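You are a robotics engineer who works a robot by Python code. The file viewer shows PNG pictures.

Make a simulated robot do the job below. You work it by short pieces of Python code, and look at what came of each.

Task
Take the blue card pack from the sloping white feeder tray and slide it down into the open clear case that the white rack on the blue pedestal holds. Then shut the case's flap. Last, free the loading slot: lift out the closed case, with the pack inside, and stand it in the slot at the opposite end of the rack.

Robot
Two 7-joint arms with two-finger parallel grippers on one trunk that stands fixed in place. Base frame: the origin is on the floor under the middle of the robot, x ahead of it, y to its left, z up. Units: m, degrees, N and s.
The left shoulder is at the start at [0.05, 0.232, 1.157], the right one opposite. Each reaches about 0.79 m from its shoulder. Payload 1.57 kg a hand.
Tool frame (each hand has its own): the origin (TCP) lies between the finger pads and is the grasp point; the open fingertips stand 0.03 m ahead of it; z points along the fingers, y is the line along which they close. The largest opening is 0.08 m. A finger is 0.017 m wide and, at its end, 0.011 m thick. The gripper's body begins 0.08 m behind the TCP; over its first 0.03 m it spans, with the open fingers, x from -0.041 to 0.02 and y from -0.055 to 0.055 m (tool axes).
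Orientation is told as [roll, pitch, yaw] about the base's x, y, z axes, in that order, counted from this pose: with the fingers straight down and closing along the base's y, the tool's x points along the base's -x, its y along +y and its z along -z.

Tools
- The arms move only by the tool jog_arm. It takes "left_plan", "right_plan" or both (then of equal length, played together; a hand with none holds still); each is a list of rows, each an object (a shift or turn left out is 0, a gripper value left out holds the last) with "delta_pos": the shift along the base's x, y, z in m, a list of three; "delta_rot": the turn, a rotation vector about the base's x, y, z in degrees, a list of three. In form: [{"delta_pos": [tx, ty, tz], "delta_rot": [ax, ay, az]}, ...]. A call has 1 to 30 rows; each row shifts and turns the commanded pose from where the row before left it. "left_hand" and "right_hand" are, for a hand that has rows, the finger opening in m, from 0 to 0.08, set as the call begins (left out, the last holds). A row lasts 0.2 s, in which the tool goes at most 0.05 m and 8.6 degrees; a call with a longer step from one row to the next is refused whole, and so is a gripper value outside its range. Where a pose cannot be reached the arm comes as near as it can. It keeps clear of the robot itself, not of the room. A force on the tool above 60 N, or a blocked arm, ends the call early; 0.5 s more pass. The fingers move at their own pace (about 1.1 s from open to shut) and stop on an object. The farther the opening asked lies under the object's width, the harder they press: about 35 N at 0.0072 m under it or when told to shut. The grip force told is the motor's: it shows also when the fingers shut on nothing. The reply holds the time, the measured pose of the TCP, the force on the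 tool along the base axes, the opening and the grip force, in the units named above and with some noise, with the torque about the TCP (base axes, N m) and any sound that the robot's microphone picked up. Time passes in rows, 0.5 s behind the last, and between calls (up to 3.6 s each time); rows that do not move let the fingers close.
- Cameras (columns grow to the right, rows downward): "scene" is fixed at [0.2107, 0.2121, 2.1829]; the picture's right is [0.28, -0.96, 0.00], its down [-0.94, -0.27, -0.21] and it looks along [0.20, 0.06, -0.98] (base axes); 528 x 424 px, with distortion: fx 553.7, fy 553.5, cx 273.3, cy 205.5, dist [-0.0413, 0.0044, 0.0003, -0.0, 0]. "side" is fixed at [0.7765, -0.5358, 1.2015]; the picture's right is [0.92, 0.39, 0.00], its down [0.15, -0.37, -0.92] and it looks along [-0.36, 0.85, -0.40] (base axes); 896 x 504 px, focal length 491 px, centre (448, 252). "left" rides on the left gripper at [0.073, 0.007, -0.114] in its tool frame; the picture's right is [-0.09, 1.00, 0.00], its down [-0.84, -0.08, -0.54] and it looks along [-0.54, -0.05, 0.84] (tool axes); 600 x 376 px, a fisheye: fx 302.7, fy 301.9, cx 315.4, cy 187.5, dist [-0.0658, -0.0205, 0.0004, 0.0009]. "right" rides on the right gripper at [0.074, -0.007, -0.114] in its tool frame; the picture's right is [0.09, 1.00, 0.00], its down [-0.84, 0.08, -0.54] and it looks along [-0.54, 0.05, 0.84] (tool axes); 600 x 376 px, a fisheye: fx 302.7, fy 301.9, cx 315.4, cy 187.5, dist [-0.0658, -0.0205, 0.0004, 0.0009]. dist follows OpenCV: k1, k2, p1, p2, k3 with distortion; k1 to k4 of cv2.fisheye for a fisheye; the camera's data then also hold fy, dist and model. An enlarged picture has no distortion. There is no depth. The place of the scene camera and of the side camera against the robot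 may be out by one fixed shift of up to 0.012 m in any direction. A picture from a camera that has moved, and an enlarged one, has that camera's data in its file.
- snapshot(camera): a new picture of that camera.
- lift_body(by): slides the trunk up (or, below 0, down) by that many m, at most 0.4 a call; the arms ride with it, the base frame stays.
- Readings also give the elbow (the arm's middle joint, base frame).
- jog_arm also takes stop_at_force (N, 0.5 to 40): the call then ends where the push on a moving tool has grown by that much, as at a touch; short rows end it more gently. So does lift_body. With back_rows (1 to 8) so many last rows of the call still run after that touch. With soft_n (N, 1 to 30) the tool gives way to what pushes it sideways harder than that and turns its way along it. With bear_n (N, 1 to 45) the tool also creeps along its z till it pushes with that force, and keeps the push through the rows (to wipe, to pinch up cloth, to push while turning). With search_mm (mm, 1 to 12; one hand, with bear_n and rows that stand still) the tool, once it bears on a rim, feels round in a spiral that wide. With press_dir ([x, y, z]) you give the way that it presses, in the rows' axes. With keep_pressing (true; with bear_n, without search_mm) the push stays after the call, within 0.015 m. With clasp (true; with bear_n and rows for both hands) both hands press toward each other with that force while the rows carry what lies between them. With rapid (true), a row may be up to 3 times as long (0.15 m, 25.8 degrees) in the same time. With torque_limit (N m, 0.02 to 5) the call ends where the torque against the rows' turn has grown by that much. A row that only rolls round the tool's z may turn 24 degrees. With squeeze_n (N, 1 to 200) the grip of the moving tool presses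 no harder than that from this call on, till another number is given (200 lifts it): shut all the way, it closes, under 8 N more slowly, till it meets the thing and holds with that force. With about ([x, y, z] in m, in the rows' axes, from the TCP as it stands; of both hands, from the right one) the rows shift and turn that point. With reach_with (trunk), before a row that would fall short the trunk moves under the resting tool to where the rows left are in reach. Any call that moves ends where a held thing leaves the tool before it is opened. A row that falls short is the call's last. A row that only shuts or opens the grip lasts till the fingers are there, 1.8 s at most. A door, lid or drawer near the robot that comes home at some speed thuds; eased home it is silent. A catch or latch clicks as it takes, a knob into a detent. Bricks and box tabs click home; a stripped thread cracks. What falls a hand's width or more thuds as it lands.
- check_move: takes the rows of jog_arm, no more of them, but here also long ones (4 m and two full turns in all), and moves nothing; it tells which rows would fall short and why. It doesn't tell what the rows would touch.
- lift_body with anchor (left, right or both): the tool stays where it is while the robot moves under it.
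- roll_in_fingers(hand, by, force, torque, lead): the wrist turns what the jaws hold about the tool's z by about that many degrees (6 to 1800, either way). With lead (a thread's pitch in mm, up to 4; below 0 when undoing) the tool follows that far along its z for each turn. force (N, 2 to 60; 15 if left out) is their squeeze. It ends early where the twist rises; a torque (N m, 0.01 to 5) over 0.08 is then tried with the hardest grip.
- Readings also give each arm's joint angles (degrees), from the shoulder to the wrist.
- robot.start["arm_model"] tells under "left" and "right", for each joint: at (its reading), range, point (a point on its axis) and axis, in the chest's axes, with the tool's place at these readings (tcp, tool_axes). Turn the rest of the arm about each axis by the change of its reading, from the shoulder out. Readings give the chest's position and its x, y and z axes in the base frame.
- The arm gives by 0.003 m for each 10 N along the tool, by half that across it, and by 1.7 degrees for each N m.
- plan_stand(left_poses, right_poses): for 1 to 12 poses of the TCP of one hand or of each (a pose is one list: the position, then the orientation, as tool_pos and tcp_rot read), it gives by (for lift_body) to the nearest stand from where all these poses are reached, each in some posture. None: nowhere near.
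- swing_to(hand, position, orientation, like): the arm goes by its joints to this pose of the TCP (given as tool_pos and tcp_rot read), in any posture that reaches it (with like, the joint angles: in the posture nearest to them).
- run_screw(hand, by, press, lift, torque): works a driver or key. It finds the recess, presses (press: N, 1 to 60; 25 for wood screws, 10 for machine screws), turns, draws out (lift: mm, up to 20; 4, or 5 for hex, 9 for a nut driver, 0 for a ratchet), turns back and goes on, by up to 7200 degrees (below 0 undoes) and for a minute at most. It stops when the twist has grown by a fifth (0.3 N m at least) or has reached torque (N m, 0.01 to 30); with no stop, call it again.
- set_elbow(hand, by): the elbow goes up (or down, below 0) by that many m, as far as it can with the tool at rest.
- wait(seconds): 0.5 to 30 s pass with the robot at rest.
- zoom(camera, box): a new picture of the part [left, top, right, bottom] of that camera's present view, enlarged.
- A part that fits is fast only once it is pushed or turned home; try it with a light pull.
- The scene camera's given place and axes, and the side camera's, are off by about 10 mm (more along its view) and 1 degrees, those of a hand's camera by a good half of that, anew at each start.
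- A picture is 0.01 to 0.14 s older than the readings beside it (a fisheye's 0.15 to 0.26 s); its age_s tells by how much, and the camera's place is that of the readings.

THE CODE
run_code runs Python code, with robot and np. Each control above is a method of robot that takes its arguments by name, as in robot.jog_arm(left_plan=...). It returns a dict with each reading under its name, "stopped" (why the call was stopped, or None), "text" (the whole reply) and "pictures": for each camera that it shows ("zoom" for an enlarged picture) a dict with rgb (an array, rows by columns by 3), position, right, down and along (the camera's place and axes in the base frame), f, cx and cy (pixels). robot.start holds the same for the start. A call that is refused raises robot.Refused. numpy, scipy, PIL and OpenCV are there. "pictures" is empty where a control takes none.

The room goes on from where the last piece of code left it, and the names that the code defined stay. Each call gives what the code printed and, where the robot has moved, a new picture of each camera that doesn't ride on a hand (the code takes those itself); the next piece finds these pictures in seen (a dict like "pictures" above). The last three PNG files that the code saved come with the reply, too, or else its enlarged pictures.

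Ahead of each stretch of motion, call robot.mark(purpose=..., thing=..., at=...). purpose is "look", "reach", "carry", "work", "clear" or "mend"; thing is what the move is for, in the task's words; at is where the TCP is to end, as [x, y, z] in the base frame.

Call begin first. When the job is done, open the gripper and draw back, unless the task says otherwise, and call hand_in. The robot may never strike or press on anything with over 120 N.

Request:
begin()

```text
The code runs in /workdir/runs/start0.
time_s: 0.0
left_tool_pos: [0.4289, 0.3697, 1.0997]
left_tcp_rot: [0.1, -0.1, 0.1]
left_contact_force: [-0.5, 0.1, 0.7]
left_moment: [0.03, 0.0, 0.02]
left_width: 0.0799
left_grip_force: 0.0
left_joint angles: [-30.9, 126.3, 36.4, 92.2, 120.5, -88.7, 22.5]
left_elbow: [0.1566, 0.4633, 1.3046]
right_tool_pos: [0.453, -0.0643, 1.1211]
right_tcp_rot: [0.1, 0.0, 0.1]
right_contact_force: [0.9, 0.0, -0.5]
right_moment: [0.01, -0.04, -0.02]
right_width: 0.08
right_grip_force: 0.0
right_joint angles: [102.3, 16.7, -73.2, 79.8, -81.3, 111.8, -113.4]
right_elbow: [0.3302, -0.2968, 1.2275]
trunk travel left (down, up): [-0.325, 0.118]
chest position: [-0.0006, 0.0005, 1.1576]
chest axes: [[1.0, 0.0, 0.0], [0.0, 1.0, 0.0], [0.0, 0.0, 1.0]]
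at 0 s; pictures: scene, side
```

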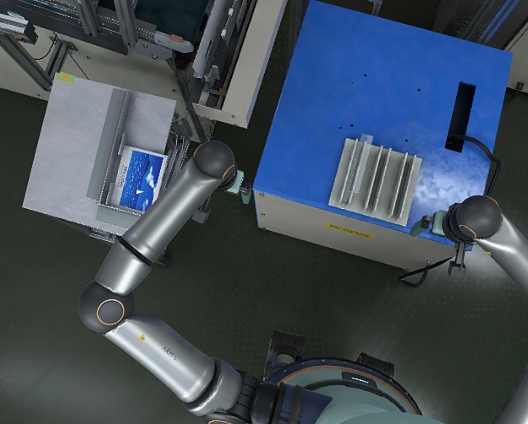

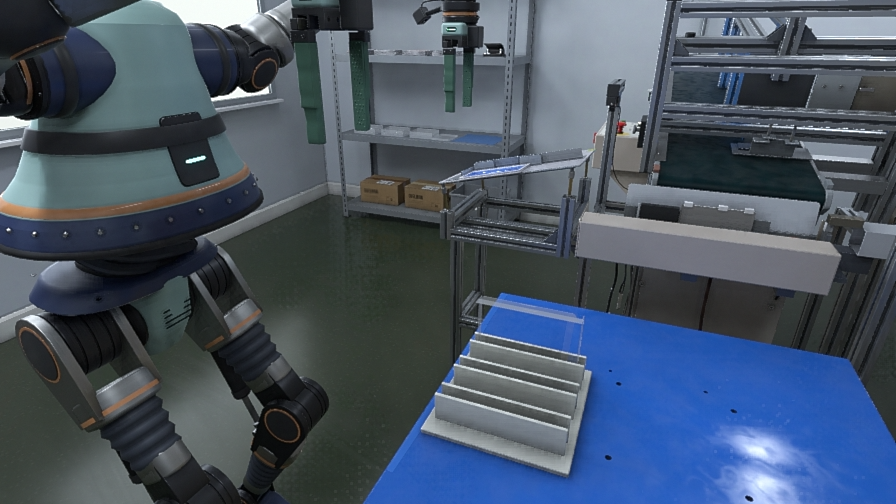

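```python
import numpy as np, cv2
from PIL import Image
print(robot.start.keys())
for k,v in robot.start['pictures'].items():
    print(k,{a:b for a,b in v.items() if a!='rgb'})
print(robot.start['arm_model'])
def sv(p,n): Image.fromarray(p['rgb']).save(n)
z1=robot.zoom(camera='side',box=[400,270,640,490]); print(z1['text']); 
z2=robot.zoom(camera='side',box=[430,120,610,240])
z3=robot.zoom(camera='scene',box=[320,120,440,240])
for z,n in((z1,'a.png'),(z2,'b.png'),(z3,'c.png')):
    p=z['pictures']['zoom']; print(p['rgb'].shape,{a:b for a,b in p.items() if a!='rgb'}); sv(p,n)
```

```text
dict_keys(['stopped', 'text', 'time_s', 'left_tool_pos', 'left_tcp_rot', 'left_contact_force', 'left_moment', 'left_width', 'left_grip_force', 'left_joint angles', 'left_elbow', 'right_tool_pos', 'right_tcp_rot', 'right_contact_force', 'right_moment', 'right_width', 'right_grip_force', 'right_joint angles', 'right_elbow', 'trunk travel left (down, up)', 'chest position', 'chest axes', 'pictures', 'arm_model'])
scene {'position': array([0.2107, 0.2121, 2.1829]), 'right': array([ 0.2814, -0.9596,  0.    ]), 'down': array([-0.9376, -0.2749, -0.213 ]), 'along': array([ 0.2044,  0.0599, -0.977 ]), 'f': 553.7, 'cx': 273.3, 'cy': 205.5, 'fy': 553.5, 'dist': array([-0.0413,  0.0044,  0.0003, -0.    ,  0.    ]), 'model': 'radial', 'age_s': 0.083}
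right {'position': array([ 0.38  , -0.0707,  1.2368]), 'right': array([-9.250e-02,  9.957e-01, -3.000e-04]), 'down': array([0.8365, 0.078 , 0.5424]), 'along': array([ 0.5401,  0.0499, -0.8401]), 'f': 302.7, 'cx': 315.4, 'cy': 187.5, 'fy': 301.9, 'dist': array([-0.0658, -0.0205,  0.0004,  0.0009]), 'model': 'fisheye', 'age_s': 0.173}
left {'position': array([0.3557, 0.3766, 1.2135]), 'right': array([0.0893, 0.996 , 0.    ]), 'down': array([ 0.8364, -0.075 ,  0.5429]), 'along': array([ 0.5408, -0.0485, -0.8398]), 'f': 302.7, 'cx': 315.4, 'cy': 187.5, 'fy': 301.9, 'dist': array([-0.0658, -0.0205,  0.0004,  0.0009]), 'model': 'fisheye', 'age_s': 0.204}
side {'position': array([ 0.7765, -0.5358,  1.2015]), 'right': array([0.9218, 0.3876, 0.    ]), 'down': array([ 0.154 , -0.3662, -0.9177]), 'along': array([-0.3557,  0.846 , -0.3973]), 'f': 491.2, 'cx': 448.0, 'cy': 252.0, 'age_s': 0.115}
{'left': {'at': [-30.89, 126.27, 36.41, 92.21, 120.46, -88.71, 22.54], 'range': [[-66.0, 170.0], [-23.0, 147.0], [-147.0, 147.0], [2.0, 144.0], [-164.0, 164.0], [-115.0, 115.0], [-172.0, 172.0]], 'point': [[0.05, 0.1677, 0.0], [0.05, 0.2321, 0.0], [0.0768, 0.3033, 0.0449], [0.1582, 0.4625, 0.1495], [0.2492, 0.4435, 0.1576], [0.4283, 0.3695, 0.1533], [0.4283, 0.3695, 0.0983]], 'axis': [[0.0, -1.0, 0.0], [0.8581, 0.0, -0.5134], [-0.3038, -0.8062, -0.5077], [0.1761, 0.4762, -0.8615], [-0.9239, 0.382, 0.0222], [-0.3821, -0.9241, -0.0005], [-0.0005, -0.0003, 1.0]], 'slides': [False, False, False, False, False, False, False], 'tcp': [0.4284, 0.3696, -0.0567], 'tool_axes': [[-1.0, -0.0013, -0.0005], [-0.0013, 1.0, 0.0003], [0.0005, 0.0003, -1.0]]}, 'right': {'at': [102.3, 16.65, -73.24, 79.78, -81.34, 111.78, -113.45], 'range': [[-66.0, 170.0], [-23.0, 147.0], [-147.0, 147.0], [2.0, 144.0], [-164.0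, 164.0], [-115.0, 115.0], [-172.0, 172.0]], 'point': [[0.05, -0.1677, 0.0], [0.05, -0.2321, 0.0], [0.1327, -0.2574, 0.018], [0.3298, -0.2981, 0.0669], [0.3812, -0.2293, 0.1035], [0.4528, -0.0642, 0.1754], [0.4528, -0.0642, 0.1204]], 'axis': [[0.0, -1.0, 0.0], [0.213, 0.0, -0.9771], [0.9361, -0.2866, 0.204], [-0.2847, -0.2763, 0.9179], [0.3695, 0.852, 0.371], [-0.9173, 0.3981, -0.0007], [0.0006, -0.0003, -1.0]], 'slides': [False, False, False, False, False, False, False], 'tcp': [0.4529, -0.0643, -0.0346], 'tool_axes': [[-1.0, 0.0002, -0.0006], [0.0002, 1.0, -0.0003], [0.0006, -0.0003, -1.0]]}}
2.29 times; it has an f, cx and cy of its own
(504, 896, 3) {'position': array([ 0.7765, -0.5358,  1.2015]), 'right': array([0.9218, 0.3876, 0.    ]), 'down': array([ 0.154 , -0.3662, -0.9177]), 'along': array([-0.3557,  0.846 , -0.3973]), 'f': 1125.2, 'cx': 283.1, 'cy': -41.2, 'age_s': 0.115}
(504, 896, 3) {'position': array([ 0.7765, -0.5358,  1.2015]), 'right': array([0.9218, 0.3876, 0.    ]), 'down': array([ 0.154 , -0.3662, -0.9177]), 'along': array([-0.3557,  0.846 , -0.3973]), 'f': 2062.9, 'cx': 145.6, 'cy': 554.4, 'age_s': 0.115}
(425, 528, 3) {'position': array([0.2107, 0.2121, 2.1829]), 'right': array([ 0.2814, -0.9596,  0.    ]), 'down': array([-0.9376, -0.2749, -0.213 ]), 'along': array([ 0.2044,  0.0599, -0.977 ]), 'f': 1950.1, 'cx': -113.3, 'cy': 302.8, 'age_s': 0.083}
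at 0 s; pictures: a.png, b.png, c.png
```

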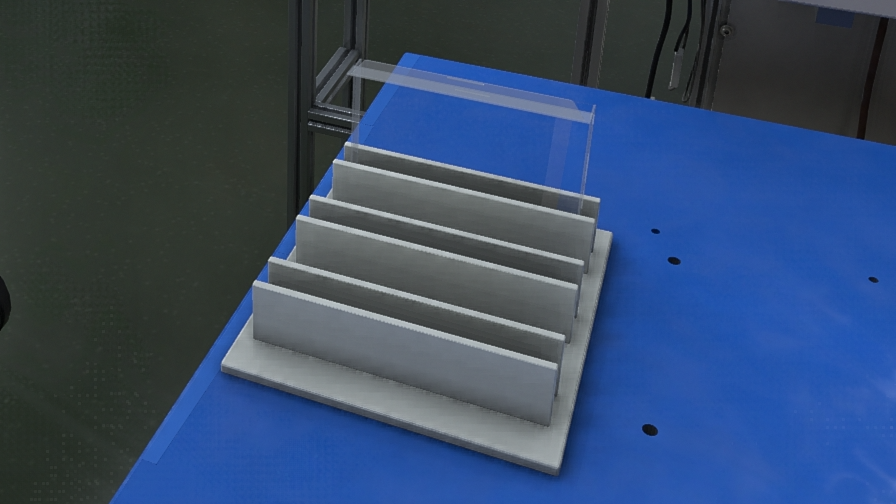

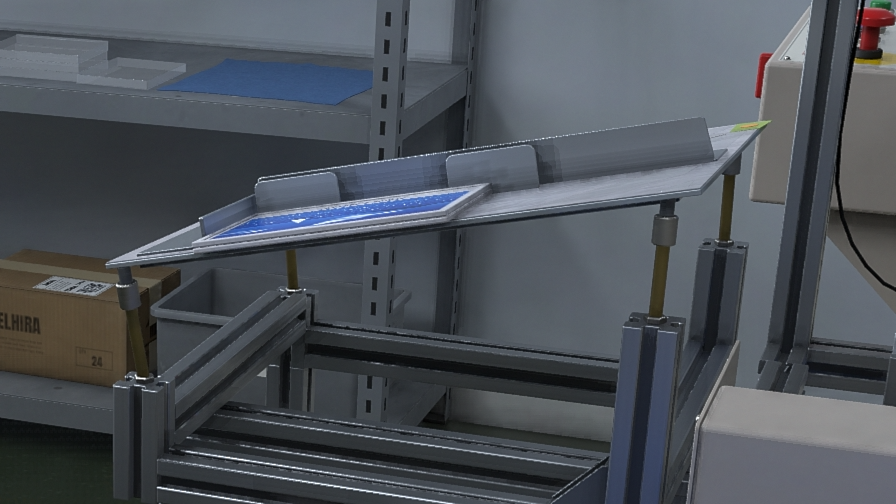

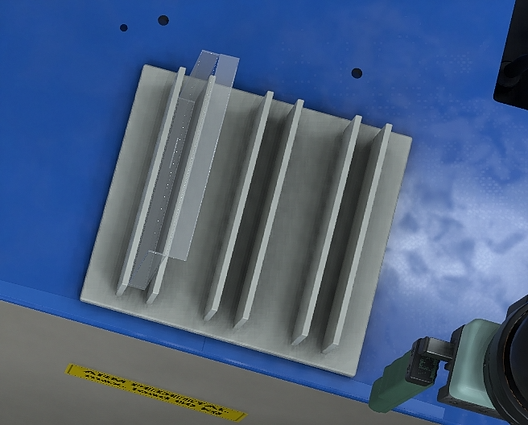

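```python
def zm(cam,box,n=None):
    p=robot.zoom(camera=cam,box=box)['pictures']['zoom']
    if n: sv(p,n)
    return p
A=zm('side',[460,285,610,369],'a.png')
B=zm('scene',[80,130,200,240],'b.png')
C=zm('scene',[335,125,405,205],'c.png')
for p in (A,B,C): print(p['rgb'].shape,p['f'],p['cx'],p['cy'])
```

```text
(504, 896, 3) 2933.8 -71.7 -196.0
(425, 528, 3) 2126.3 778.2 291.8
(425, 528, 3) 2929.4 -249.1 427.5
at 0 s; pictures: a.png, b.png, c.png
```

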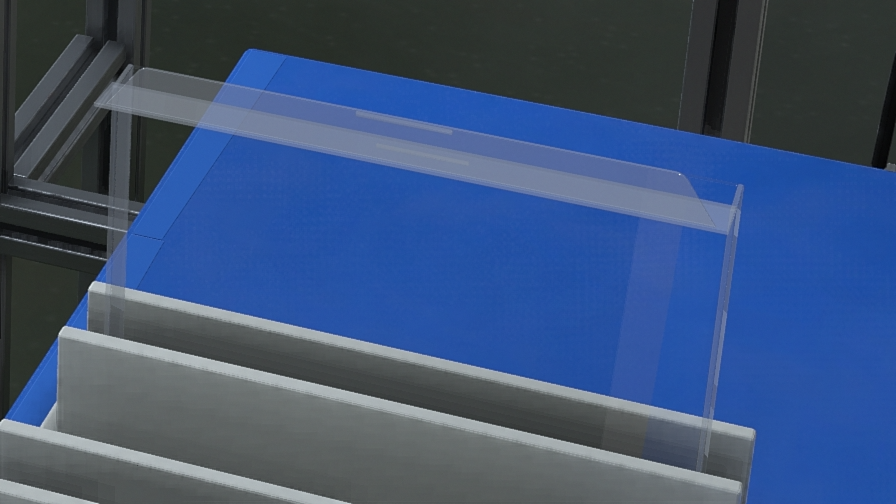

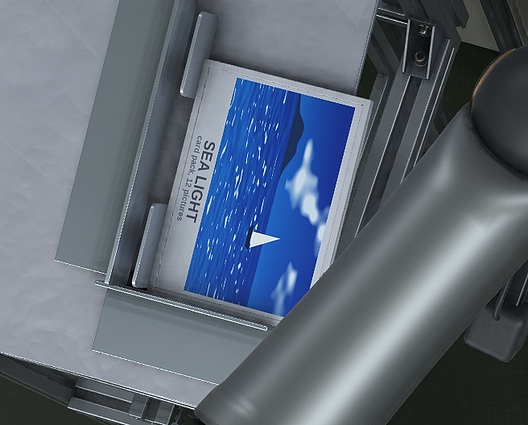

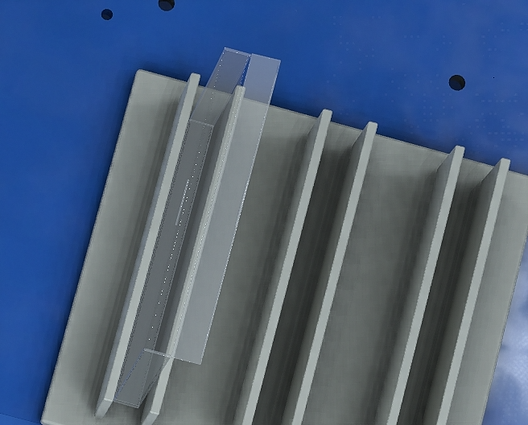

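```python
L0=robot.snapshot(camera='left')['pictures']['left']; R0=robot.snapshot(camera='right')['pictures']['right']
sv(L0,'l.png'); sv(R0,'r.png')
```

```text
at 0 s; pictures: l.png, r.png
```

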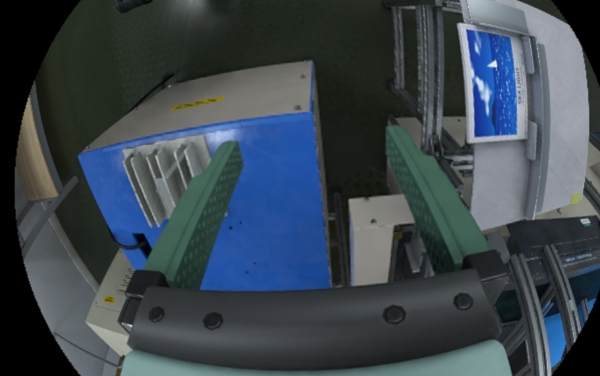

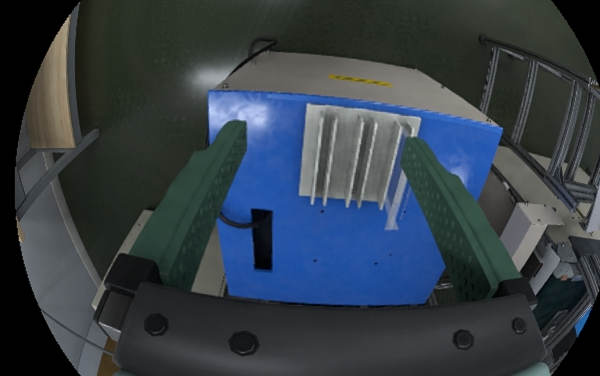

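```python
D=zm('left',[430,0,590,170],'a.png')
E=zm('right',[290,90,440,240],'b.png')
F=zm('left',[110,120,230,240],'c.png')
for p in (D,E,F): print(p['rgb'].shape,{a:b for a,b in p.items() if a!='rgb'})
```

```text
(600, 600, 3) {'position': array([0.3557, 0.3766, 1.2135]), 'right': array([0.0893, 0.996 , 0.    ]), 'down': array([ 0.8364, -0.075 ,  0.5429]), 'along': array([ 0.5408, -0.0485, -0.8398]), 'f': 288.1, 'cx': -18.0, 'cy': 617.7, 'age_s': 0.204}
(600, 600, 3) {'position': array([ 0.38  , -0.0707,  1.2368]), 'right': array([-9.250e-02,  9.957e-01, -3.000e-04]), 'down': array([0.8365, 0.078 , 0.5424]), 'along': array([ 0.5401,  0.0499, -0.8401]), 'f': 1082.1, 'cx': 95.7, 'cy': 395.0, 'age_s': 0.173}
(600, 600, 3) {'position': array([0.3557, 0.3766, 1.2135]), 'right': array([0.0893, 0.996 , 0.    ]), 'down': array([ 0.8364, -0.075 ,  0.5429]), 'along': array([ 0.5408, -0.0485, -0.8398]), 'f': 1022.4, 'cx': 898.1, 'cy': 334.2, 'age_s': 0.204}
at 0 s; pictures: a.png, b.png, c.png
```

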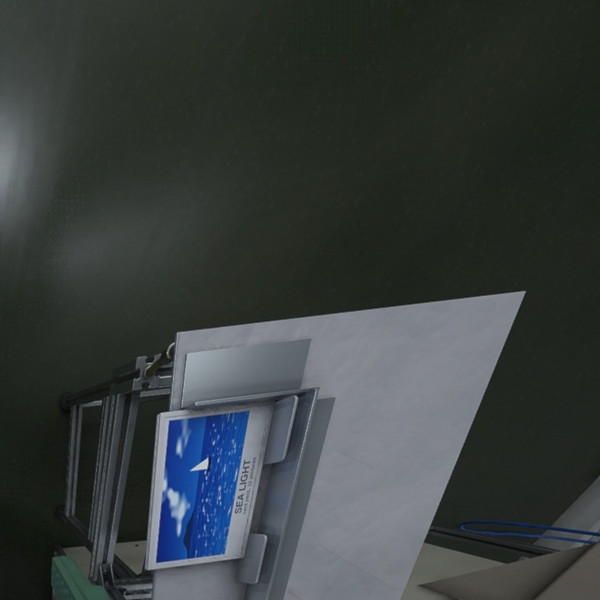

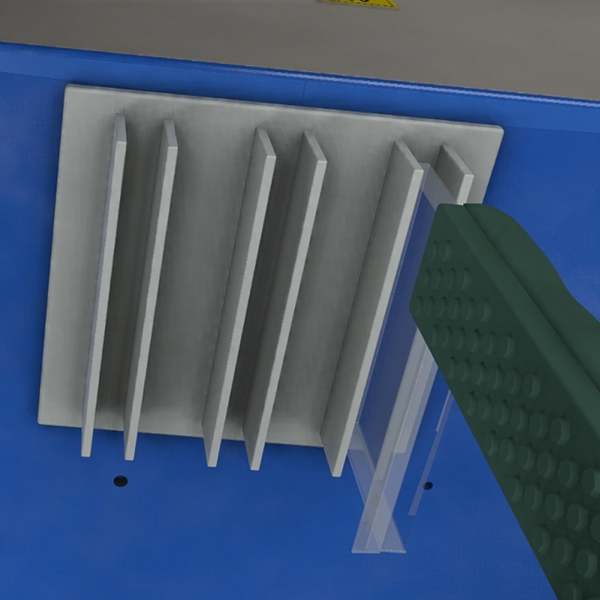

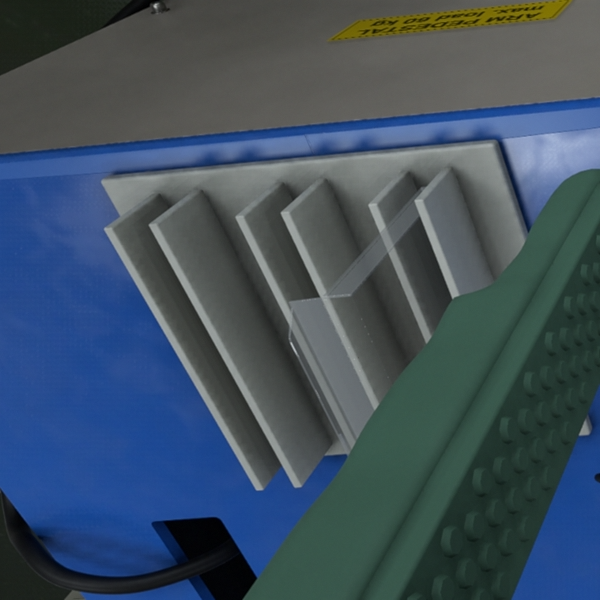

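```python
def ray(p,uv):
    d=p['right']*(uv[0]-p['cx'])/p['f']+p['down']*(uv[1]-p['cy'])/p['f']+p['along']
    return np.array(p['position']),d/np.linalg.norm(d)
def tri(*obs):
    M=np.zeros((3,3));b=np.zeros(3);rs=[]
    for p,uv in obs:
        o,d=ray(p,uv);P=np.eye(3)-np.outer(d,d);M+=P;b+=P@o;rs.append((o,P))
    X=np.linalg.solve(M,b)
    return X,[round(float(np.linalg.norm(P@(X-o)))*1000,1) for o,P in rs]
def proj(p,X):
    d=np.array(X)-p['position'];z=d@p['along']
    return np.array([p['cx']+p['f']*(d@p['right'])/z,p['cy']+p['f']*(d@p['down'])/z])
def onz(p,uv,z):
    o,d=ray(p,uv);return o+d*(z-o[2])/d[2]
np.set_printoptions(precision=4,suppress=True,linewidth=160)
Z1=z1['pictures']['zoom'];Z2=z2['pictures']['zoom'];Z3=z3['pictures']['zoom']
print('base xmin ymin',tri((Z1,(221,364)),(Z3,(357,376)),(E,(66,85)),(F,(102,179))))
print('base xmax ymin',tri((Z1,(559,469)),(Z3,(412,137)),(E,(38,423))))
print('base xmax ymax',tri((Z1,(612,232)),(Z3,(145,65)),(F,(590,432))))
print('base xmin ymax',tri((Z3,(80,299)),(E,(503,127)),(F,(498,141))))
print('w1 xmin',tri((Z1,(254,282)),(E,(120,143)),(F,(106,228))))
print('w1 xmax',tri((Z1,(555,364)),(Z3,(389,125)),(E,(86,456)),(F,(259,490))))
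print('w6 xmax',tri((Z1,(598,199)),(Z3,(182,68))))
print('w6 xmin',tri((Z1,(346,143)),(E,(468,175)),(F,(419,200))))
print('flap outer xmax',tri((A,(731,235)),(C,(281,60)),(E,(352,552))))
print('flap outer xmin',tri((A,(94,104)),(C,(202,364)),(F,(290,301))))
print('case top far xmax',tri((A,(742,185)),(C,(224,48)),(E,(406,552))))
print('case top far xmin',tri((A,(131,65)),(C,(145,350)),(F,(351,295))))
print('pack xmax ymin',tri((Z2,(447,213)),(B,(372,101)),(D,(146,569))))
print('pack xmax ymax',tri((Z2,(490,184)),(B,(208,60)),(D,(245,556))))
print('pack xmin ymin',tri((Z2,(194,241)),(D,(158,413))))
print('tray xmin ymin',tri((Z2,(107,263)),(D,(177,332))))
```

```text
base xmin ymin (array([ 0.5471, -0.0665,  0.7114]), [7.6, 18.8, 8.0, 3.7])
base xmax ymin (array([ 0.7491, -0.0646,  0.7086]), [9.0, 16.2, 8.8])
base xmax ymax (array([0.7444, 0.1537, 0.7126]), [6.8, 16.9, 10.4])
base xmin ymax (array([0.5502, 0.153 , 0.7057]), [15.7, 7.6, 8.6])
w1 xmin (array([ 0.5515, -0.0421,  0.7541]), [1.8, 1.6, 2.4])
w1 xmax (array([ 0.7355, -0.0379,  0.7531]), [6.7, 17.5, 6.5, 6.5])
w6 xmax (array([0.7381, 0.1305, 0.7566]), [11.9, 11.9])
w6 xmin (array([0.5508, 0.1212, 0.7555]), [1.4, 1.3, 1.4])
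flap outer xmax (array([0.7288, 0.0943, 0.8289]), [9.0, 13.5, 6.5])
flap outer xmin (array([0.5676, 0.0934, 0.8329]), [8.8, 15.7, 6.9])
case top far xmax (array([0.7276, 0.1222, 0.827 ]), [9.2, 13.5, 6.5])
case top far xmin (array([0.5678, 0.1205, 0.831 ]), [8.4, 15.2, 6.8])
pack xmax ymin (array([0.5052, 0.5538, 0.9229]), [7.5, 16.7, 11.8])
pack xmax ymax (array([0.5032, 0.6642, 0.9142]), [8.7, 16.6, 11.1])
pack xmin ymin (array([0.3562, 0.5344, 0.8984]), [0.2, 0.2])
tray xmin ymin (array([0.2984, 0.5471, 0.8763]), [1.7, 1.7])
at 0 s; pictures: none, as the robot has not moved
```

```python
P1=zm('side',[440,150,550,200],'a.png')
P2=zm('scene',[110,135,185,215],'b.png')
P3=zm('left',[450,15,540,150],'c.png')
for p in (P1,P2,P3): print(p['rgb'].shape,p['f'],p['cx'],p['cy'])
```

```text
(504, 896, 3) 4000.7 65.2 879.2
(425, 528, 3) 2929.4 931.6 374.7
(600, 600, 3) 680.7 -316.0 692.5
at 0 s; pictures: a.png, b.png, c.png
```

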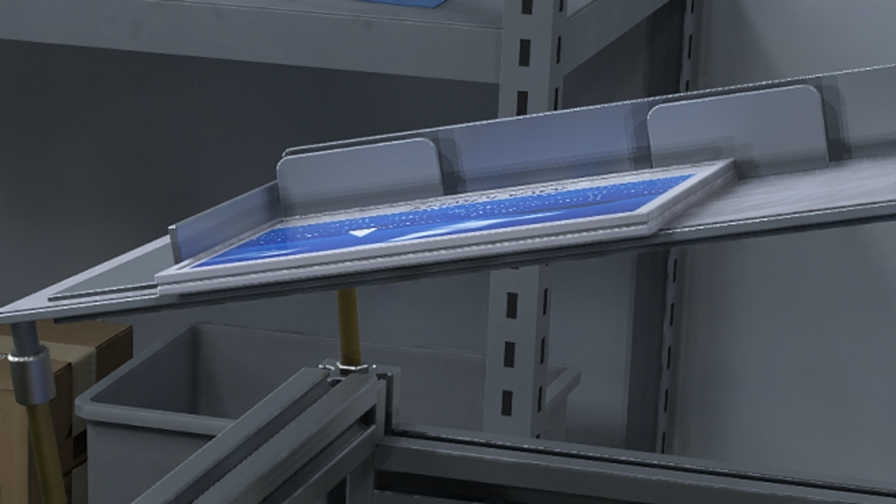

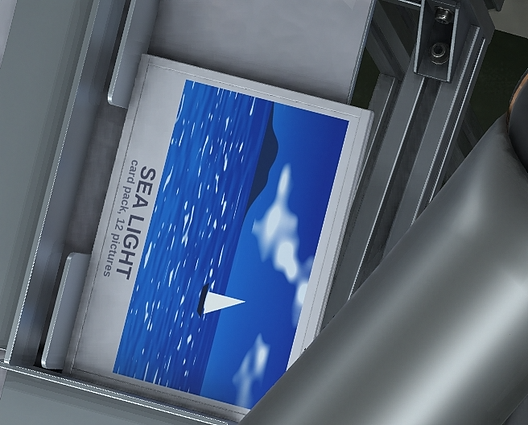

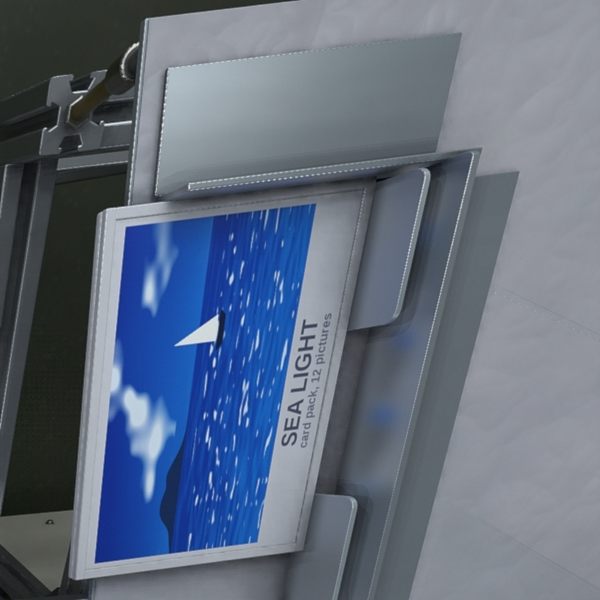

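```python
G1=zm('side',[260,70,410,154],'a.png')
G2=zm('side',[390,45,540,129],'b.png')
G3=zm('scene',[395,190,483,261],'c.png')
for p in (G1,G2,G3): print(p['rgb'].shape,p['f'],p['cx'],p['cy'])
```

```text
(504, 896, 3) 2933.8 1123.0 1088.3
(504, 896, 3) 2933.8 346.5 1237.6
(425, 528, 3) 3279.7 -722.3 93.2
at 0 s; pictures: a.png, b.png, c.png
```

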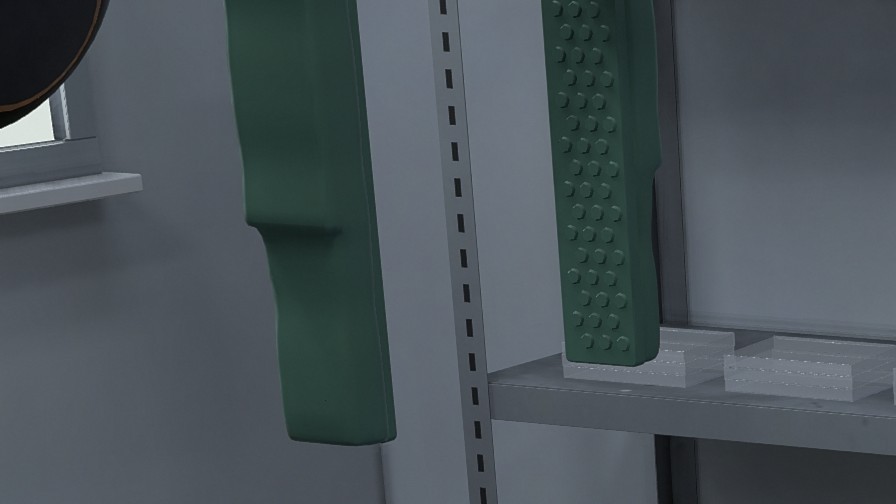

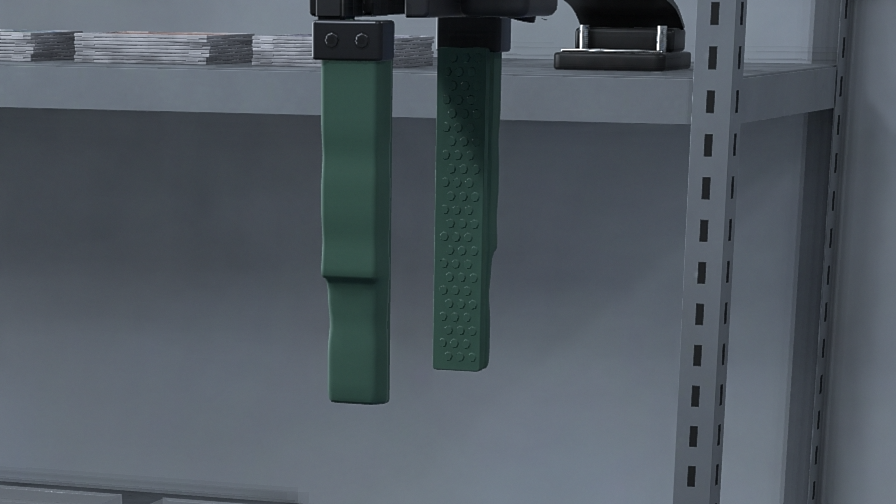

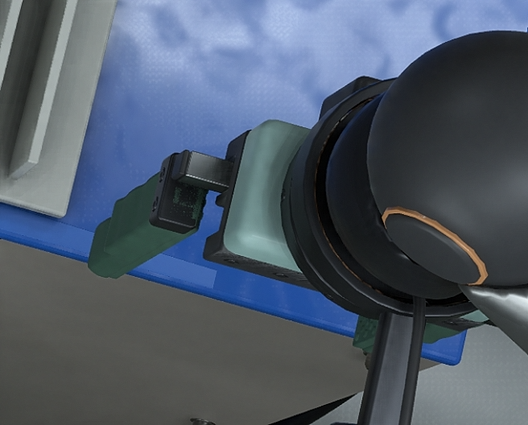

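```python
H1=zm('left',[200,60,430,290],'a.png')
H2=zm('right',[205,60,435,290],'b.png')
G4=zm('scene',[200,150,288,221],'c.png')
for p in (H1,H2,G4): print(p['rgb'].shape,p['f'],p['cx'],p['cy'])
```

```text
(600, 600, 3) 681.4 301.0 336.9
(600, 600, 3) 681.1 286.1 337.0
(425, 528, 3) 3309.9 439.1 332.2
at 0 s; pictures: a.png, b.png, c.png
```

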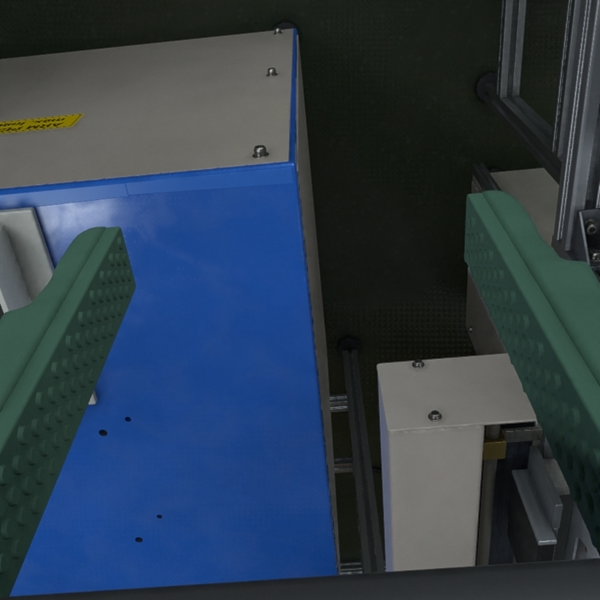

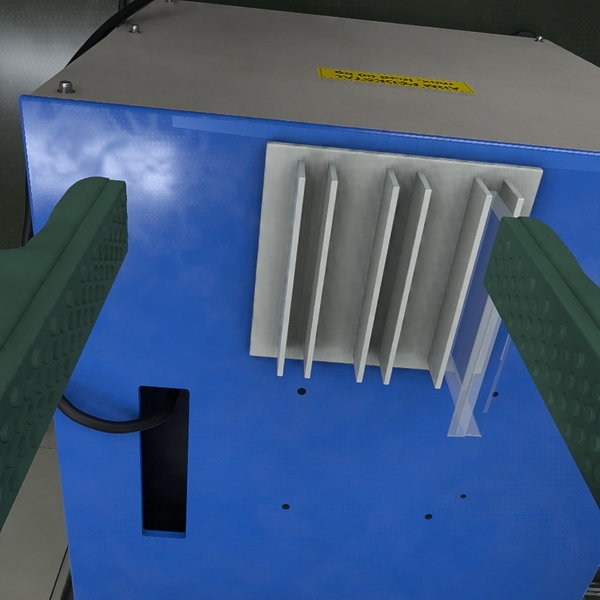

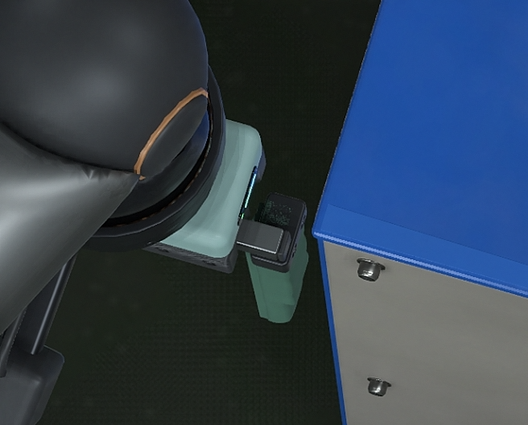

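```python
from scipy.spatial.transform import Rotation as Rot
R0t=np.diag([-1.,1,-1])
def toolR(rpy): return Rot.from_euler('xyz',rpy,degrees=True).as_matrix()@R0t
def rpyof(R): return Rot.from_matrix(R@R0t.T).as_euler('xyz',degrees=True)
S=robot.start
TL=(np.array(S['left_tool_pos']),toolR(S['left_tcp_rot'])); TR=(np.array(S['right_tool_pos']),toolR(S['right_tcp_rot']))
for nm,T,pics in (('L',TL,(('H1',H1),('G2',G2),('G4',G4))),('R',TR,(('H2',H2),('G1',G1),('G3',G3)))):
    for pn,p in pics:
        print(nm,pn)
        for y in (-0.051,-0.04,0.04,0.051):
            print('  y',y,[proj(p,T[0]+T[1]@np.array([x,y,0.03])).round(0) for x in (0.0085,-0.0085)])
```

```text
L H1
  y -0.051 [array([ 78., 253.]), array([ 97., 315.])]
  y -0.04 [array([125., 249.]), array([141., 312.])]
  y 0.04 [array([472., 220.]), array([469., 286.])]
  y 0.051 [array([522., 216.]), array([516., 282.])]
L G2
  y -0.051 [array([357., 435.]), array([408., 438.])]
  y -0.04 [array([370., 430.]), array([421., 433.])]
  y 0.04 [array([461., 398.]), array([509., 400.])]
  y 0.051 [array([473., 394.]), array([520., 396.])]
L G4
  y -0.051 [array([313., 364.]), array([327., 318.])]
  y -0.04 [array([282., 356.]), array([297., 309.])]
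  y 0.04 [array([ 61., 292.]), array([ 75., 246.])]
  y 0.051 [array([ 30., 283.]), array([ 45., 238.])]
R H2
  y -0.051 [array([ 65., 212.]), array([ 71., 278.])]
  y -0.04 [array([114., 216.]), array([117., 281.])]
  y 0.04 [array([458., 245.]), array([443., 308.])]
  y 0.051 [array([504., 249.]), array([486., 311.])]
R G1
  y -0.051 [array([313., 501.]), array([393., 509.])]
  y -0.04 [array([351., 488.]), array([430., 496.])]
  y 0.04 [array([591., 411.]), array([664., 417.])]
  y 0.051 [array([620., 402.]), array([692., 408.])]
R G3
  y -0.051 [array([416., 403.]), array([426., 354.])]
  y -0.04 [array([383., 393.]), array([394., 345.])]
  y 0.04 [array([150., 327.]), array([161., 279.])]
  y 0.051 [array([118., 318.]), array([129., 270.])]
at 0 s; pictures: none, as the robot has not moved
```

```python
from scipy.optimize import least_squares
def tag(p,cam,T=None):
    p['cam']=cam; p['T']=T; return p
for p in (Z1,Z2,A,P1,G1,G2): tag(p,'side')
for p in (Z3,B,C,P2,G3,G4): tag(p,'scene')
for p in (D,F,P3,H1): tag(p,'left',TL)
for p in (E,H2): tag(p,'right',TR)
CAMS=['side','scene','left','right']
cal={c:np.zeros(6) for c in CAMS}
def cor(p,c=None):
    # corrected camera: offsets in the camera's own axes
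    c=cal[p['cam']] if c is None else c
    Rm=np.array([p['right'],p['down'],p['along']]).T
    U,_,Vt=np.linalg.svd(Rm);Rm=U@Vt
    R2=Rm@Rot.from_rotvec(c[3:]).as_matrix()
    return dict(position=np.array(p['position'])+Rm@c[:3],right=R2[:,0],down=R2[:,1],along=R2[:,2],f=p['f'],cx=p['cx'],cy=p['cy'])
def tp(T,v): return T[0]+T[1]@np.array(v)
w=0.008
known=[(H1,(121,228),tp(TL,[w,-.04,.03])),(H1,(136,287),tp(TL,[-w,-.04,.03])),(H1,(468,195),tp(TL,[w,.04,.03])),(H1,(464,260),tp(TL,[-w,.04,.03])),
(H2,(125,182),tp(TR,[w,-.04,.03])),(H2,(128,248),tp(TR,[-w,-.04,.03])),(H2,(502,216),tp(TR,[w,.04,.03])),(H2,(485,283),tp(TR,[-w,.04,.03])),
(G2,(434,369),tp(TL,[w,.04,.03])),(G2,(482,371),tp(TL,[-w,.04,.03])),(G2,(389,403),tp(TL,[-w,-.04,.03])),
(G1,(567,361),tp(TR,[w,.04,.03])),(G1,(638,366),tp(TR,[-w,.04,.03])),(G1,(397,438),tp(TR,[-w,-.04,.03])),
(G4,(260,316),tp(TL,[w,-.04,.03])),(G3,(117,278),tp(TR,[w,.04,.03]))]
pts={
'b00':[(Z1,(221,364)),(Z3,(357,376)),(E,(66,85)),(F,(102,179))],
'b10':[(Z1,(559,469)),(Z3,(412,137)),(E,(38,423))],
'b11':[(Z1,(612,232)),(Z3,(145,65)),(F,(590,432))],
'b01':[(Z3,(80,299)),(E,(503,127)),(F,(498,141))],
'w1a':[(Z1,(254,282)),(E,(120,143)),(F,(106,228))],
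'w1b':[(Z1,(555,364)),(Z3,(389,125)),(E,(86,456)),(F,(259,490))],
'w2a':[(Z1,(271,258)),(E,(171,149)),(F,(153,224))],
'w2b':[(Z1,(563,337)),(Z3,(359,116)),(E,(129,459)),(F,(298,487))],
'w5a':[(Z1,(335,160)),(E,(419,170)),(F,(372,205))],
'w5b':[(Z1,(593,220)),(Z3,(213,76)),(E,(337,476))],
'w6b':[(Z1,(598,199)),(Z3,(182,68))],
'w6a':[(Z1,(346,143)),(E,(468,175)),(F,(419,200))],
'fo1':[(A,(731,235)),(C,(281,60)),(E,(352,552))],
'fo0':[(A,(94,104)),(C,(202,364)),(F,(290,301))],
'cf1':[(A,(742,185)),(C,(224,48)),(E,(406,552))],
'cf0':[(A,(131,65)),(C,(145,350)),(F,(351,295))],
'hs':[(Z1,(655,231)),(Z3,(124,28)),(H1,(128,419))],
'hb':[(Z1,(674,261)),(Z3,(163,20)),(E,(428,486)),(H1,(103,433))],
'hb2':[(Z1,(650,430)),(Z3,(357,73)),(E,(120,481))],
'hs2':[(Z1,(873,280)),(H1,(159,516)),(H2,(463,496))],
'hb3':[(H1,(138,540)),(H2,(428,517))],
'sc1':[(G4,(371,268)),(H1,(260,151)),(H2,(539,39))],
'sc2':[(G4,(379,386)),(H1,(271,72))],
'pc':[(G4,(314,233)),(H1,(295,164)),(A,(248,49))],
'i11':[(P2,(186,80)),(P3,(258,543)),(P1,(697,174))],
'i10':[(P2,(349,122)),(P3,(95,563)),(P1,(632,210))],
'i01':[(P2,(113,373)),(P3,(316,204)),(P1,(272,228))],
'i00':[(P3,(126,226)),(P1,(190,267))],
'sail':[(P2,(246,302)),(P3,(174,346)),(P1,(361,237))],
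'p00':[(P1,(157,276)),(P3,(105,209))],
'p10':[(P1,(647,213)),(P2,(374,111)),(P3,(76,580))],
'p11':[(P1,(735,159)),(P2,(146,54)),(P3,(303,550))],
't00':[(Z2,(107,263)),(D,(177,332))],
}
def BA(verbose=True):
    names=list(pts)
    X0=[tri(*[(cor(p),uv) for p,uv in pts[n]])[0] for n in names]
    x0=np.concatenate([cal[c] for c in CAMS]+X0)
    sig={'side':[.012,.012,.02]+[.017]*3,'scene':[.012,.012,.02]+[.017]*3,'left':[.006,.006,.011]+[.01]*3,'right':[.006,.006,.011]+[.01]*3}
    def res(x,det=False):
        cs={c:x[6*i:6*i+6] for i,c in enumerate(CAMS)};r=[cs[c]/sig[c] for c in CAMS];cache={};out=[]
        def cp(p):
            if id(p) not in cache: cache[id(p)]=cor(p,cs[p['cam']])
            return cache[id(p)]
        for p,uv,X in known:
            q=cp(p);dist=np.linalg.norm(X-q['position']);s=np.hypot(1.5,0.0007*p['f']/dist)
            e=(proj(q,X)-uv);r.append(e/s);out.append(('known',p['cam'],e))
        for i,n in enumerate(names):
            X=x[24+3*i:27+3*i]
            for p,uv in pts[n]:
                q=cp(p);dist=np.linalg.norm(X-q['position']);s=np.hypot(1.2,0.0004*p['f']/dist)
                e=proj(q,X)-uv;r.append(e/s);out.append((n,p['cam'],e))
        return out if det else np.concatenate(r)
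    s=least_squares(res,x0,loss='soft_l1',x_scale=0.01)
    for i,c in enumerate(CAMS): cal[c]=s.x[6*i:6*i+6].copy(); print(c,cal[c][:3]*1000,np.degrees(cal[c][3:]))
    cov=np.linalg.inv(s.jac.T@s.jac);sd=np.sqrt(np.diag(cov))
    W={n:s.x[24+3*i:27+3*i] for i,n in enumerate(names)}
    if verbose:
        for i,n in enumerate(names): print(n,W[n],(sd[24+3*i:27+3*i]*1000).round(1))
    for n,c,e in res(s.x,True):
        if np.linalg.norm(e)>3: print('  big',n,c,e.round(1))
    return W
W=BA()
```

```text
side [ 3.7287 11.194  -7.8748] [-0.0566  0.3368 -0.1089]
scene [-3.2115  2.2034 -7.483 ] [-0.5706  0.5663  0.0552]
left [ 0.8396  5.4437 -2.8699] [-0.2796 -0.0151  0.2308]
right [-5.7258  5.0083 12.9447] [-0.02   -0.0621 -0.2711]
b00 [ 0.5522 -0.0771  0.7036] [2.4 1.6 2. ]
b10 [ 0.7526 -0.0767  0.7034] [2.8 1.8 2.6]
b11 [0.7506 0.143  0.7041] [2.5 1.5 2.6]
b01 [0.5527 0.1431 0.6994] [2.3 1.4 2.2]
w1a [ 0.5623 -0.05    0.7478] [2.2 1.5 1.8]
w1b [ 0.7411 -0.0489  0.7481] [2.5 1.5 2.4]
w2a [ 0.5629 -0.0257  0.7474] [2.2 1.4 1.8]
w2b [ 0.7416 -0.025   0.7472] [2.5 1.5 2.4]
w5a [0.5622 0.0907 0.7476] [2.1 1.3 1.7]
w5b [0.7411 0.0912 0.7476] [2.4 1.5 2.5]
w6b [0.7405 0.1162 0.7473] [2.4 1.6 2.5]
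w6a [0.5623 0.1146 0.7469] [2.1 1.3 1.8]
fo1 [0.7323 0.0826 0.8228] [2.  1.2 2.1]
fo0 [0.5722 0.082  0.8237] [1.7 1.1 1.4]
cf1 [0.7311 0.1105 0.8209] [2.  1.3 2.1]
cf0 [0.5726 0.1096 0.8215] [1.7 1.1 1.4]
hs [0.7788 0.1664 0.6974] [2.6 1.6 2.7]
hb [0.7939 0.1383 0.6966] [2.7 1.7 2.8]
hb2 [ 0.7949 -0.0234  0.6972] [2.8 1.8 2.8]
hs2 [0.9195 0.1681 0.6973] [2.9 1.9 3.4]
hb3 [0.9563 0.1365 0.6969] [4.4 2.  4.4]
sc1 [0.6623 0.3712 0.0746] [ 6.3  4.1 13.3]
sc2 [0.5354 0.3267 0.3664] [ 5.2  2.3 17.7]
pc [0.5366 0.3559 0.6969] [2.2 1.5 1.7]
i11 [0.502  0.6408 0.907 ] [1.2 1.6 1.3]
i10 [0.5024 0.5615 0.9138] [1.1 1.3 1.2]
i01 [0.3675 0.6361 0.8776] [1.5 1.8 1.3]
i00 [0.3685 0.5576 0.884 ] [1.4 1.4 1.2]
sail [0.4137 0.5852 0.8914] [1.3 1.4 1.2]
p00 [0.3617 0.5481 0.8829] [1.3 1.3 1.2]
p10 [0.5094 0.5524 0.9159] [1.1 1.4 1.2]
p11 [0.5081 0.663  0.9074] [1.3 1.8 1.3]
t00 [0.3023 0.5595 0.8618] [1.6 1.8 1.6]
  big known left [ 3.5 -1.1]
  big known left [ 3.6 -1. ]
  big known right [1.5 3.3]
  big known side [-5.2  0.4]
  big known side [ 3.3 -0.7]
  big known scene [1.7 5.2]
  big hb right [-49.8  13.3]
  big sc1 left [ 53.1 -40. ]
  big sc1 right [ 0.4 80.5]
at 0 s; pictures: none, as the robot has not moved
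```

```python
pts['hb']=[o for o in pts['hb'] if o[0] is not E]; pts['hs'].append((E,(428,486)))
pts['sc1']=pts['sc1'][:2]
W=BA()
ex=(W['i10']-W['i00']+W['i11']-W['i01']+W['p10']-W['p00']);ex/=np.linalg.norm(ex)
ey=(W['i01']-W['i00']+W['i11']-W['i10']+W['p11']-W['p10']);ey/=np.linalg.norm(ey)
print(ex,ey,ex@ey); n=np.cross(ex,ey);n/=np.linalg.norm(n);print(n)
print(np.linalg.norm(W['p10']-W['p00']),np.linalg.norm(W['p11']-W['p10']))
print('tray corner rel',[(W['t00']-W['p00'])@a for a in (ex,ey,n)])
def onpl(p,uv,X,n):
    o,d=ray(p,uv);return o+d*((X-o)@n)/(d@n)
Pm=(W['p00']+W['p10'])/2
for p,uv in ((P2,(352,103)),(P2,(375,0)),(P3,(128,205)),(P3,(146,20)),(P3,(92,590))):
    X=onpl(cor(p),uv,Pm-0.006*n,n);print([(round((X-Pm)@a,4)) for a in (ex,ey,n)])
```

```text
side [ 1.2814 10.4526 -4.8188] [-0.0503  0.4997 -0.1245]
scene [ 2.1479  4.4127 -6.0255] [-0.4772  0.3271  0.1929]
left [ 1.0173  5.1804 -2.7214] [-0.3406 -0.0271  0.3792]
right [-6.2057  5.4538 12.9534] [ 0.0958  0.1201 -0.2263]
b00 [ 0.5511 -0.0756  0.7044] [2.4 1.6 2. ]
b10 [ 0.751  -0.0752  0.704 ] [2.8 1.7 2.7]
b11 [0.7495 0.1436 0.7053] [2.6 1.4 2.6]
b01 [0.5518 0.1441 0.7006] [2.4 1.4 2.2]
w1a [ 0.5612 -0.0488  0.7485] [2.2 1.4 1.8]
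w1b [ 0.7395 -0.0478  0.7489] [2.5 1.5 2.5]
w2a [ 0.5619 -0.0245  0.7481] [2.2 1.4 1.8]
w2b [ 0.74   -0.024   0.7481] [2.5 1.5 2.4]
w5a [0.5614 0.0917 0.7484] [2.1 1.3 1.7]
w5b [0.7398 0.0922 0.7483] [2.4 1.4 2.5]
w6b [0.7394 0.117  0.7482] [2.4 1.6 2.6]
w6a [0.5615 0.1156 0.7477] [2.1 1.3 1.8]
fo1 [0.7309 0.0833 0.8236] [2.  1.2 2.2]
fo0 [0.5714 0.0829 0.8244] [1.7 1.1 1.4]
cf1 [0.7298 0.111  0.8217] [2.  1.2 2.2]
cf0 [0.5718 0.1103 0.8222] [1.7 1.1 1.4]
hs [0.7778 0.167  0.6986] [2.6 1.5 2.8]
hb [0.7931 0.1382 0.6982] [2.7 1.6 2.9]
hb2 [ 0.7933 -0.0221  0.6978] [2.8 1.7 2.8]
hs2 [0.918  0.1686 0.6984] [3.  1.8 3.4]
hb3 [0.9528 0.1372 0.6994] [4.3 1.9 4.4]
sc1 [0.5346 0.3288 0.6658] [3.1 1.4 8. ]
sc2 [0.5329 0.3283 0.3815] [ 5.1  2.2 16.7]
pc [0.5365 0.3567 0.6978] [2.2 1.4 1.8]
i11 [0.5027 0.6407 0.9076] [1.2 1.7 1.3]
i10 [0.5029 0.5614 0.9144] [1.2 1.4 1.2]
i01 [0.3684 0.6364 0.8781] [1.5 1.9 1.3]
i00 [0.3692 0.5579 0.8845] [1.4 1.5 1.2]
sail [0.4143 0.5854 0.8919] [1.3 1.5 1.2]
p00 [0.3624 0.5485 0.8833] [1.4 1.4 1.2]
p10 [0.5098 0.5522 0.9165] [1.1 1.4 1.2]
p11 [0.5088 0.6629 0.908 ] [1.3 1.9 1.3]
t00 [0.3031 0.56   0.8622] [1.7 1.8 1.6]
  big known left [-3.4  1.3]
  big known right [1.4 2.7]
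  big known right [-2.9 -1.6]
  big known side [-3.8  0.2]
  big known side [ 4.2 -0.6]
  big known scene [2.2 2.5]
[0.9757 0.0272 0.2174] [-0.0077  0.9967 -0.0805] 0.002132875386241106
[-0.2189  0.0769  0.9727]
0.15113628379260977 0.11097575758421466
tray corner rel [np.float64(-0.062127892895056026), np.float64(0.013620227086401052), np.float64(-0.0066631248330905465)]
[np.float64(0.0772), np.float64(0.0125), np.float64(-0.006)]
[np.float64(0.125), np.float64(0.0138), np.float64(-0.006)]
[np.float64(-0.0773), np.float64(0.0131), np.float64(-0.006)]
[np.float64(-0.1368), np.float64(0.0135), np.float64(-0.006)]
[np.float64(0.0834), np.float64(0.013), np.float64(-0.006)]
at 0 s; pictures: none, as the robot has not moved
```

```python
def enh(p,n,g=1.0,lo=None,hi=None):
    im=p['rgb'].astype(float);lo=np.percentile(im,1) if lo is None else lo;hi=np.percentile(im,99.5) if hi is None else hi
    Image.fromarray((np.clip((im-lo)/(hi-lo),0,1)**g*255).astype(np.uint8)).save(n)
K1=tag(zm('right',[375,170,435,235]),'right',TR);enh(K1,'a.png')
K2=tag(zm('left',[150,150,210,215]),'left',TL);enh(K2,'b.png')
K3=tag(zm('side',[545,303,605,337]),'side');enh(K3,'c.png')
```

```text
at 0 s; pictures: a.png, b.png, c.png
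```

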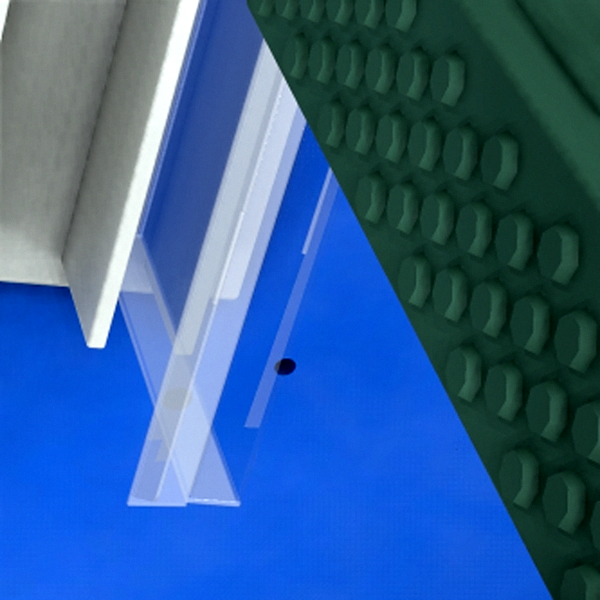

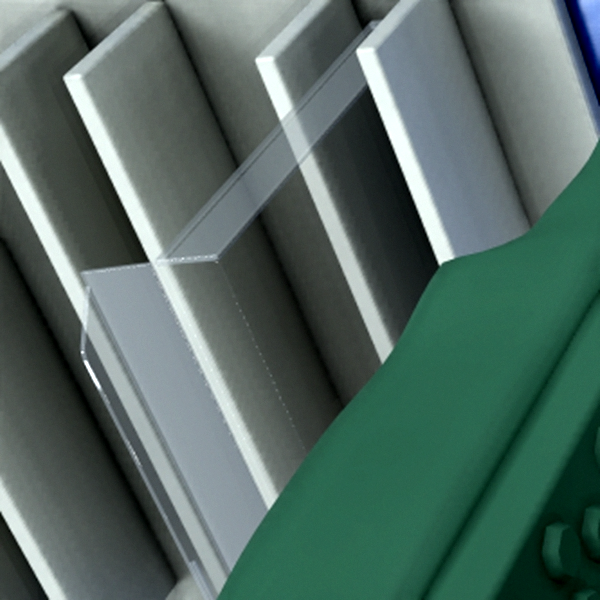

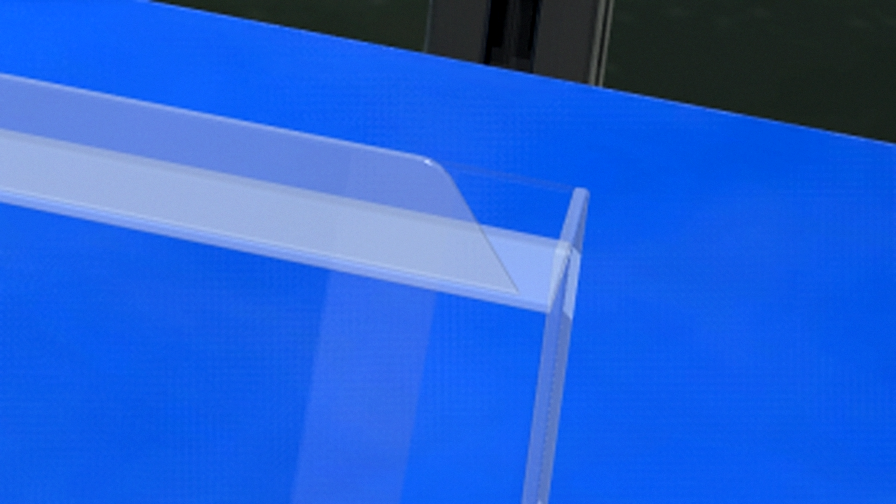

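```python
def T3(*o): return tri(*[(cor(p),uv) for p,uv in o])
print('hinge xmax',T3((K1,(187,503)),(K3,(570,243)),(C,(251,54))))
print('far xmax',T3((K1,(240,503)),(K3,(585,189)),(C,(224,48))))
print('outer xmax',T3((K1,(128,504)),(K3,(552,312)),(C,(281,60))))
print('hinge xmin',T3((K2,(157,262)),(A,(112,83)),(C,(170,356))))
print('far xmin',T3((K2,(217,258)),(A,(131,65)),(C,(145,350))))
print('outer xmin',T3((K2,(84,271)),(A,(94,104)),(C,(202,364))))
print('lip top xmin',T3((K2,(81,352)),(A,(141,69))))
print('lip base xmin',T3((K2,(90,287)),(A,(106,104))))
print('bottom xmin far',T3((K2,(376,20)),(E,(430,165)),(C,(113,402))))
for nm,uv in (('bump lip',(356,112)),('bump lip',(452,131)),('wall',(376,146)),('wall',(470,164))):
    y=0.084 if nm=='bump lip' else 0.111
    print(nm,onpl(cor(A),uv,np.array([0,y,0]),np.array([0,1.,0])))
ey=np.cross(n,ex)
def Ry(a): return Rot.from_euler('y',a,degrees=True).as_matrix()
def Rgrasp(th):
    t=np.radians(th);z=ey*np.cos(t)+ex*np.sin(t);y=n;return np.array([np.cross(y,z),y,z]).T
def Rins(th): return Ry(-th)@R0t
for th in (10,15,20,25,30):
    Rg=Rgrasp(th);Ri=Rins(th)
    pg=Pm-0.003*n+0.008*ey-0.03*Rg[:,2]-0.01*ex
    pi=np.array([0.641,0.104,0.818])-0.03*Ri[:,2]
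    ph=pi+[0,0,0.14]
    poses=[list(pg)+list(rpyof(Rg)),list(ph)+list(rpyof(Ri)),list(pi)+list(rpyof(Ri))]
    print(th,np.array(poses).round(3).tolist(),robot.plan_stand(left_poses=poses)['text'])
```

```text
hinge xmax (array([0.73  , 0.0978, 0.8229]), [0.3, 0.4, 0.1])
far xmax (array([0.7298, 0.111 , 0.8216]), [0.4, 0.4, 0.2])
outer xmax (array([0.7306, 0.0831, 0.8239]), [0.1, 0.1, 0.1])
hinge xmin (array([0.5714, 0.098 , 0.823 ]), [0.3, 0.6, 0.3])
far xmin (array([0.5718, 0.1103, 0.8223]), [0.4, 0.1, 0.4])
outer xmin (array([0.5715, 0.0828, 0.8244]), [0.4, 0.4, 0.3])
lip top xmin (array([0.5832, 0.0837, 0.8368]), [0.2, 0.2])
lip base xmin (array([0.5746, 0.0832, 0.8251]), [0.4, 0.4])
bottom xmin far (array([0.5671, 0.108 , 0.7203]), [2.5, 2.1, 3.9])
bump lip [0.6388 0.084  0.8364]
bump lip [0.6629 0.084  0.8364]
wall [0.6386 0.111  0.8123]
wall [0.6631 0.111  0.8126]
10 [[0.422, 0.528, 0.895, 87.527, -13.19, -8.641], [0.636, 0.104, 0.988, 0.0, -10.0, 0.0], [0.636, 0.104, 0.848, 0.0, -10.0, 0.0]] by: None
15 [[0.42, 0.529, 0.895, 88.707, -13.354, -13.776], [0.633, 0.104, 0.987, 0.0, -15.0, 0.0], [0.633, 0.104, 0.847, 0.0, -15.0, 0.0]] by: None
20 [[0.417, 0.529, 0.894, 89.897, -13.415, -18.915], [0.631, 0.104, 0.986, 0.0, -20.0, 0.0], [0.631, 0.104, 0.846, 0.0, -20.0, 0.0]] by: 0.0
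25 [[0.415, 0.53, 0.894, 91.088, -13.372, -24.055], [0.628, 0.104, 0.985, 0.0, -25.0, 0.0], [0.628, 0.104, 0.845, 0.0, -25.0, 0.0]] by: 0.0
30 [[0.413, 0.532, 0.893, 92.27, -13.225, -29.19], [0.626, 0.104, 0.984, 0.0, -30.0, 0.0], [0.626, 0.104, 0.844, 0.0, -30.0, 0.0]] by: 0.0
at 0 s; pictures: scene, side
```

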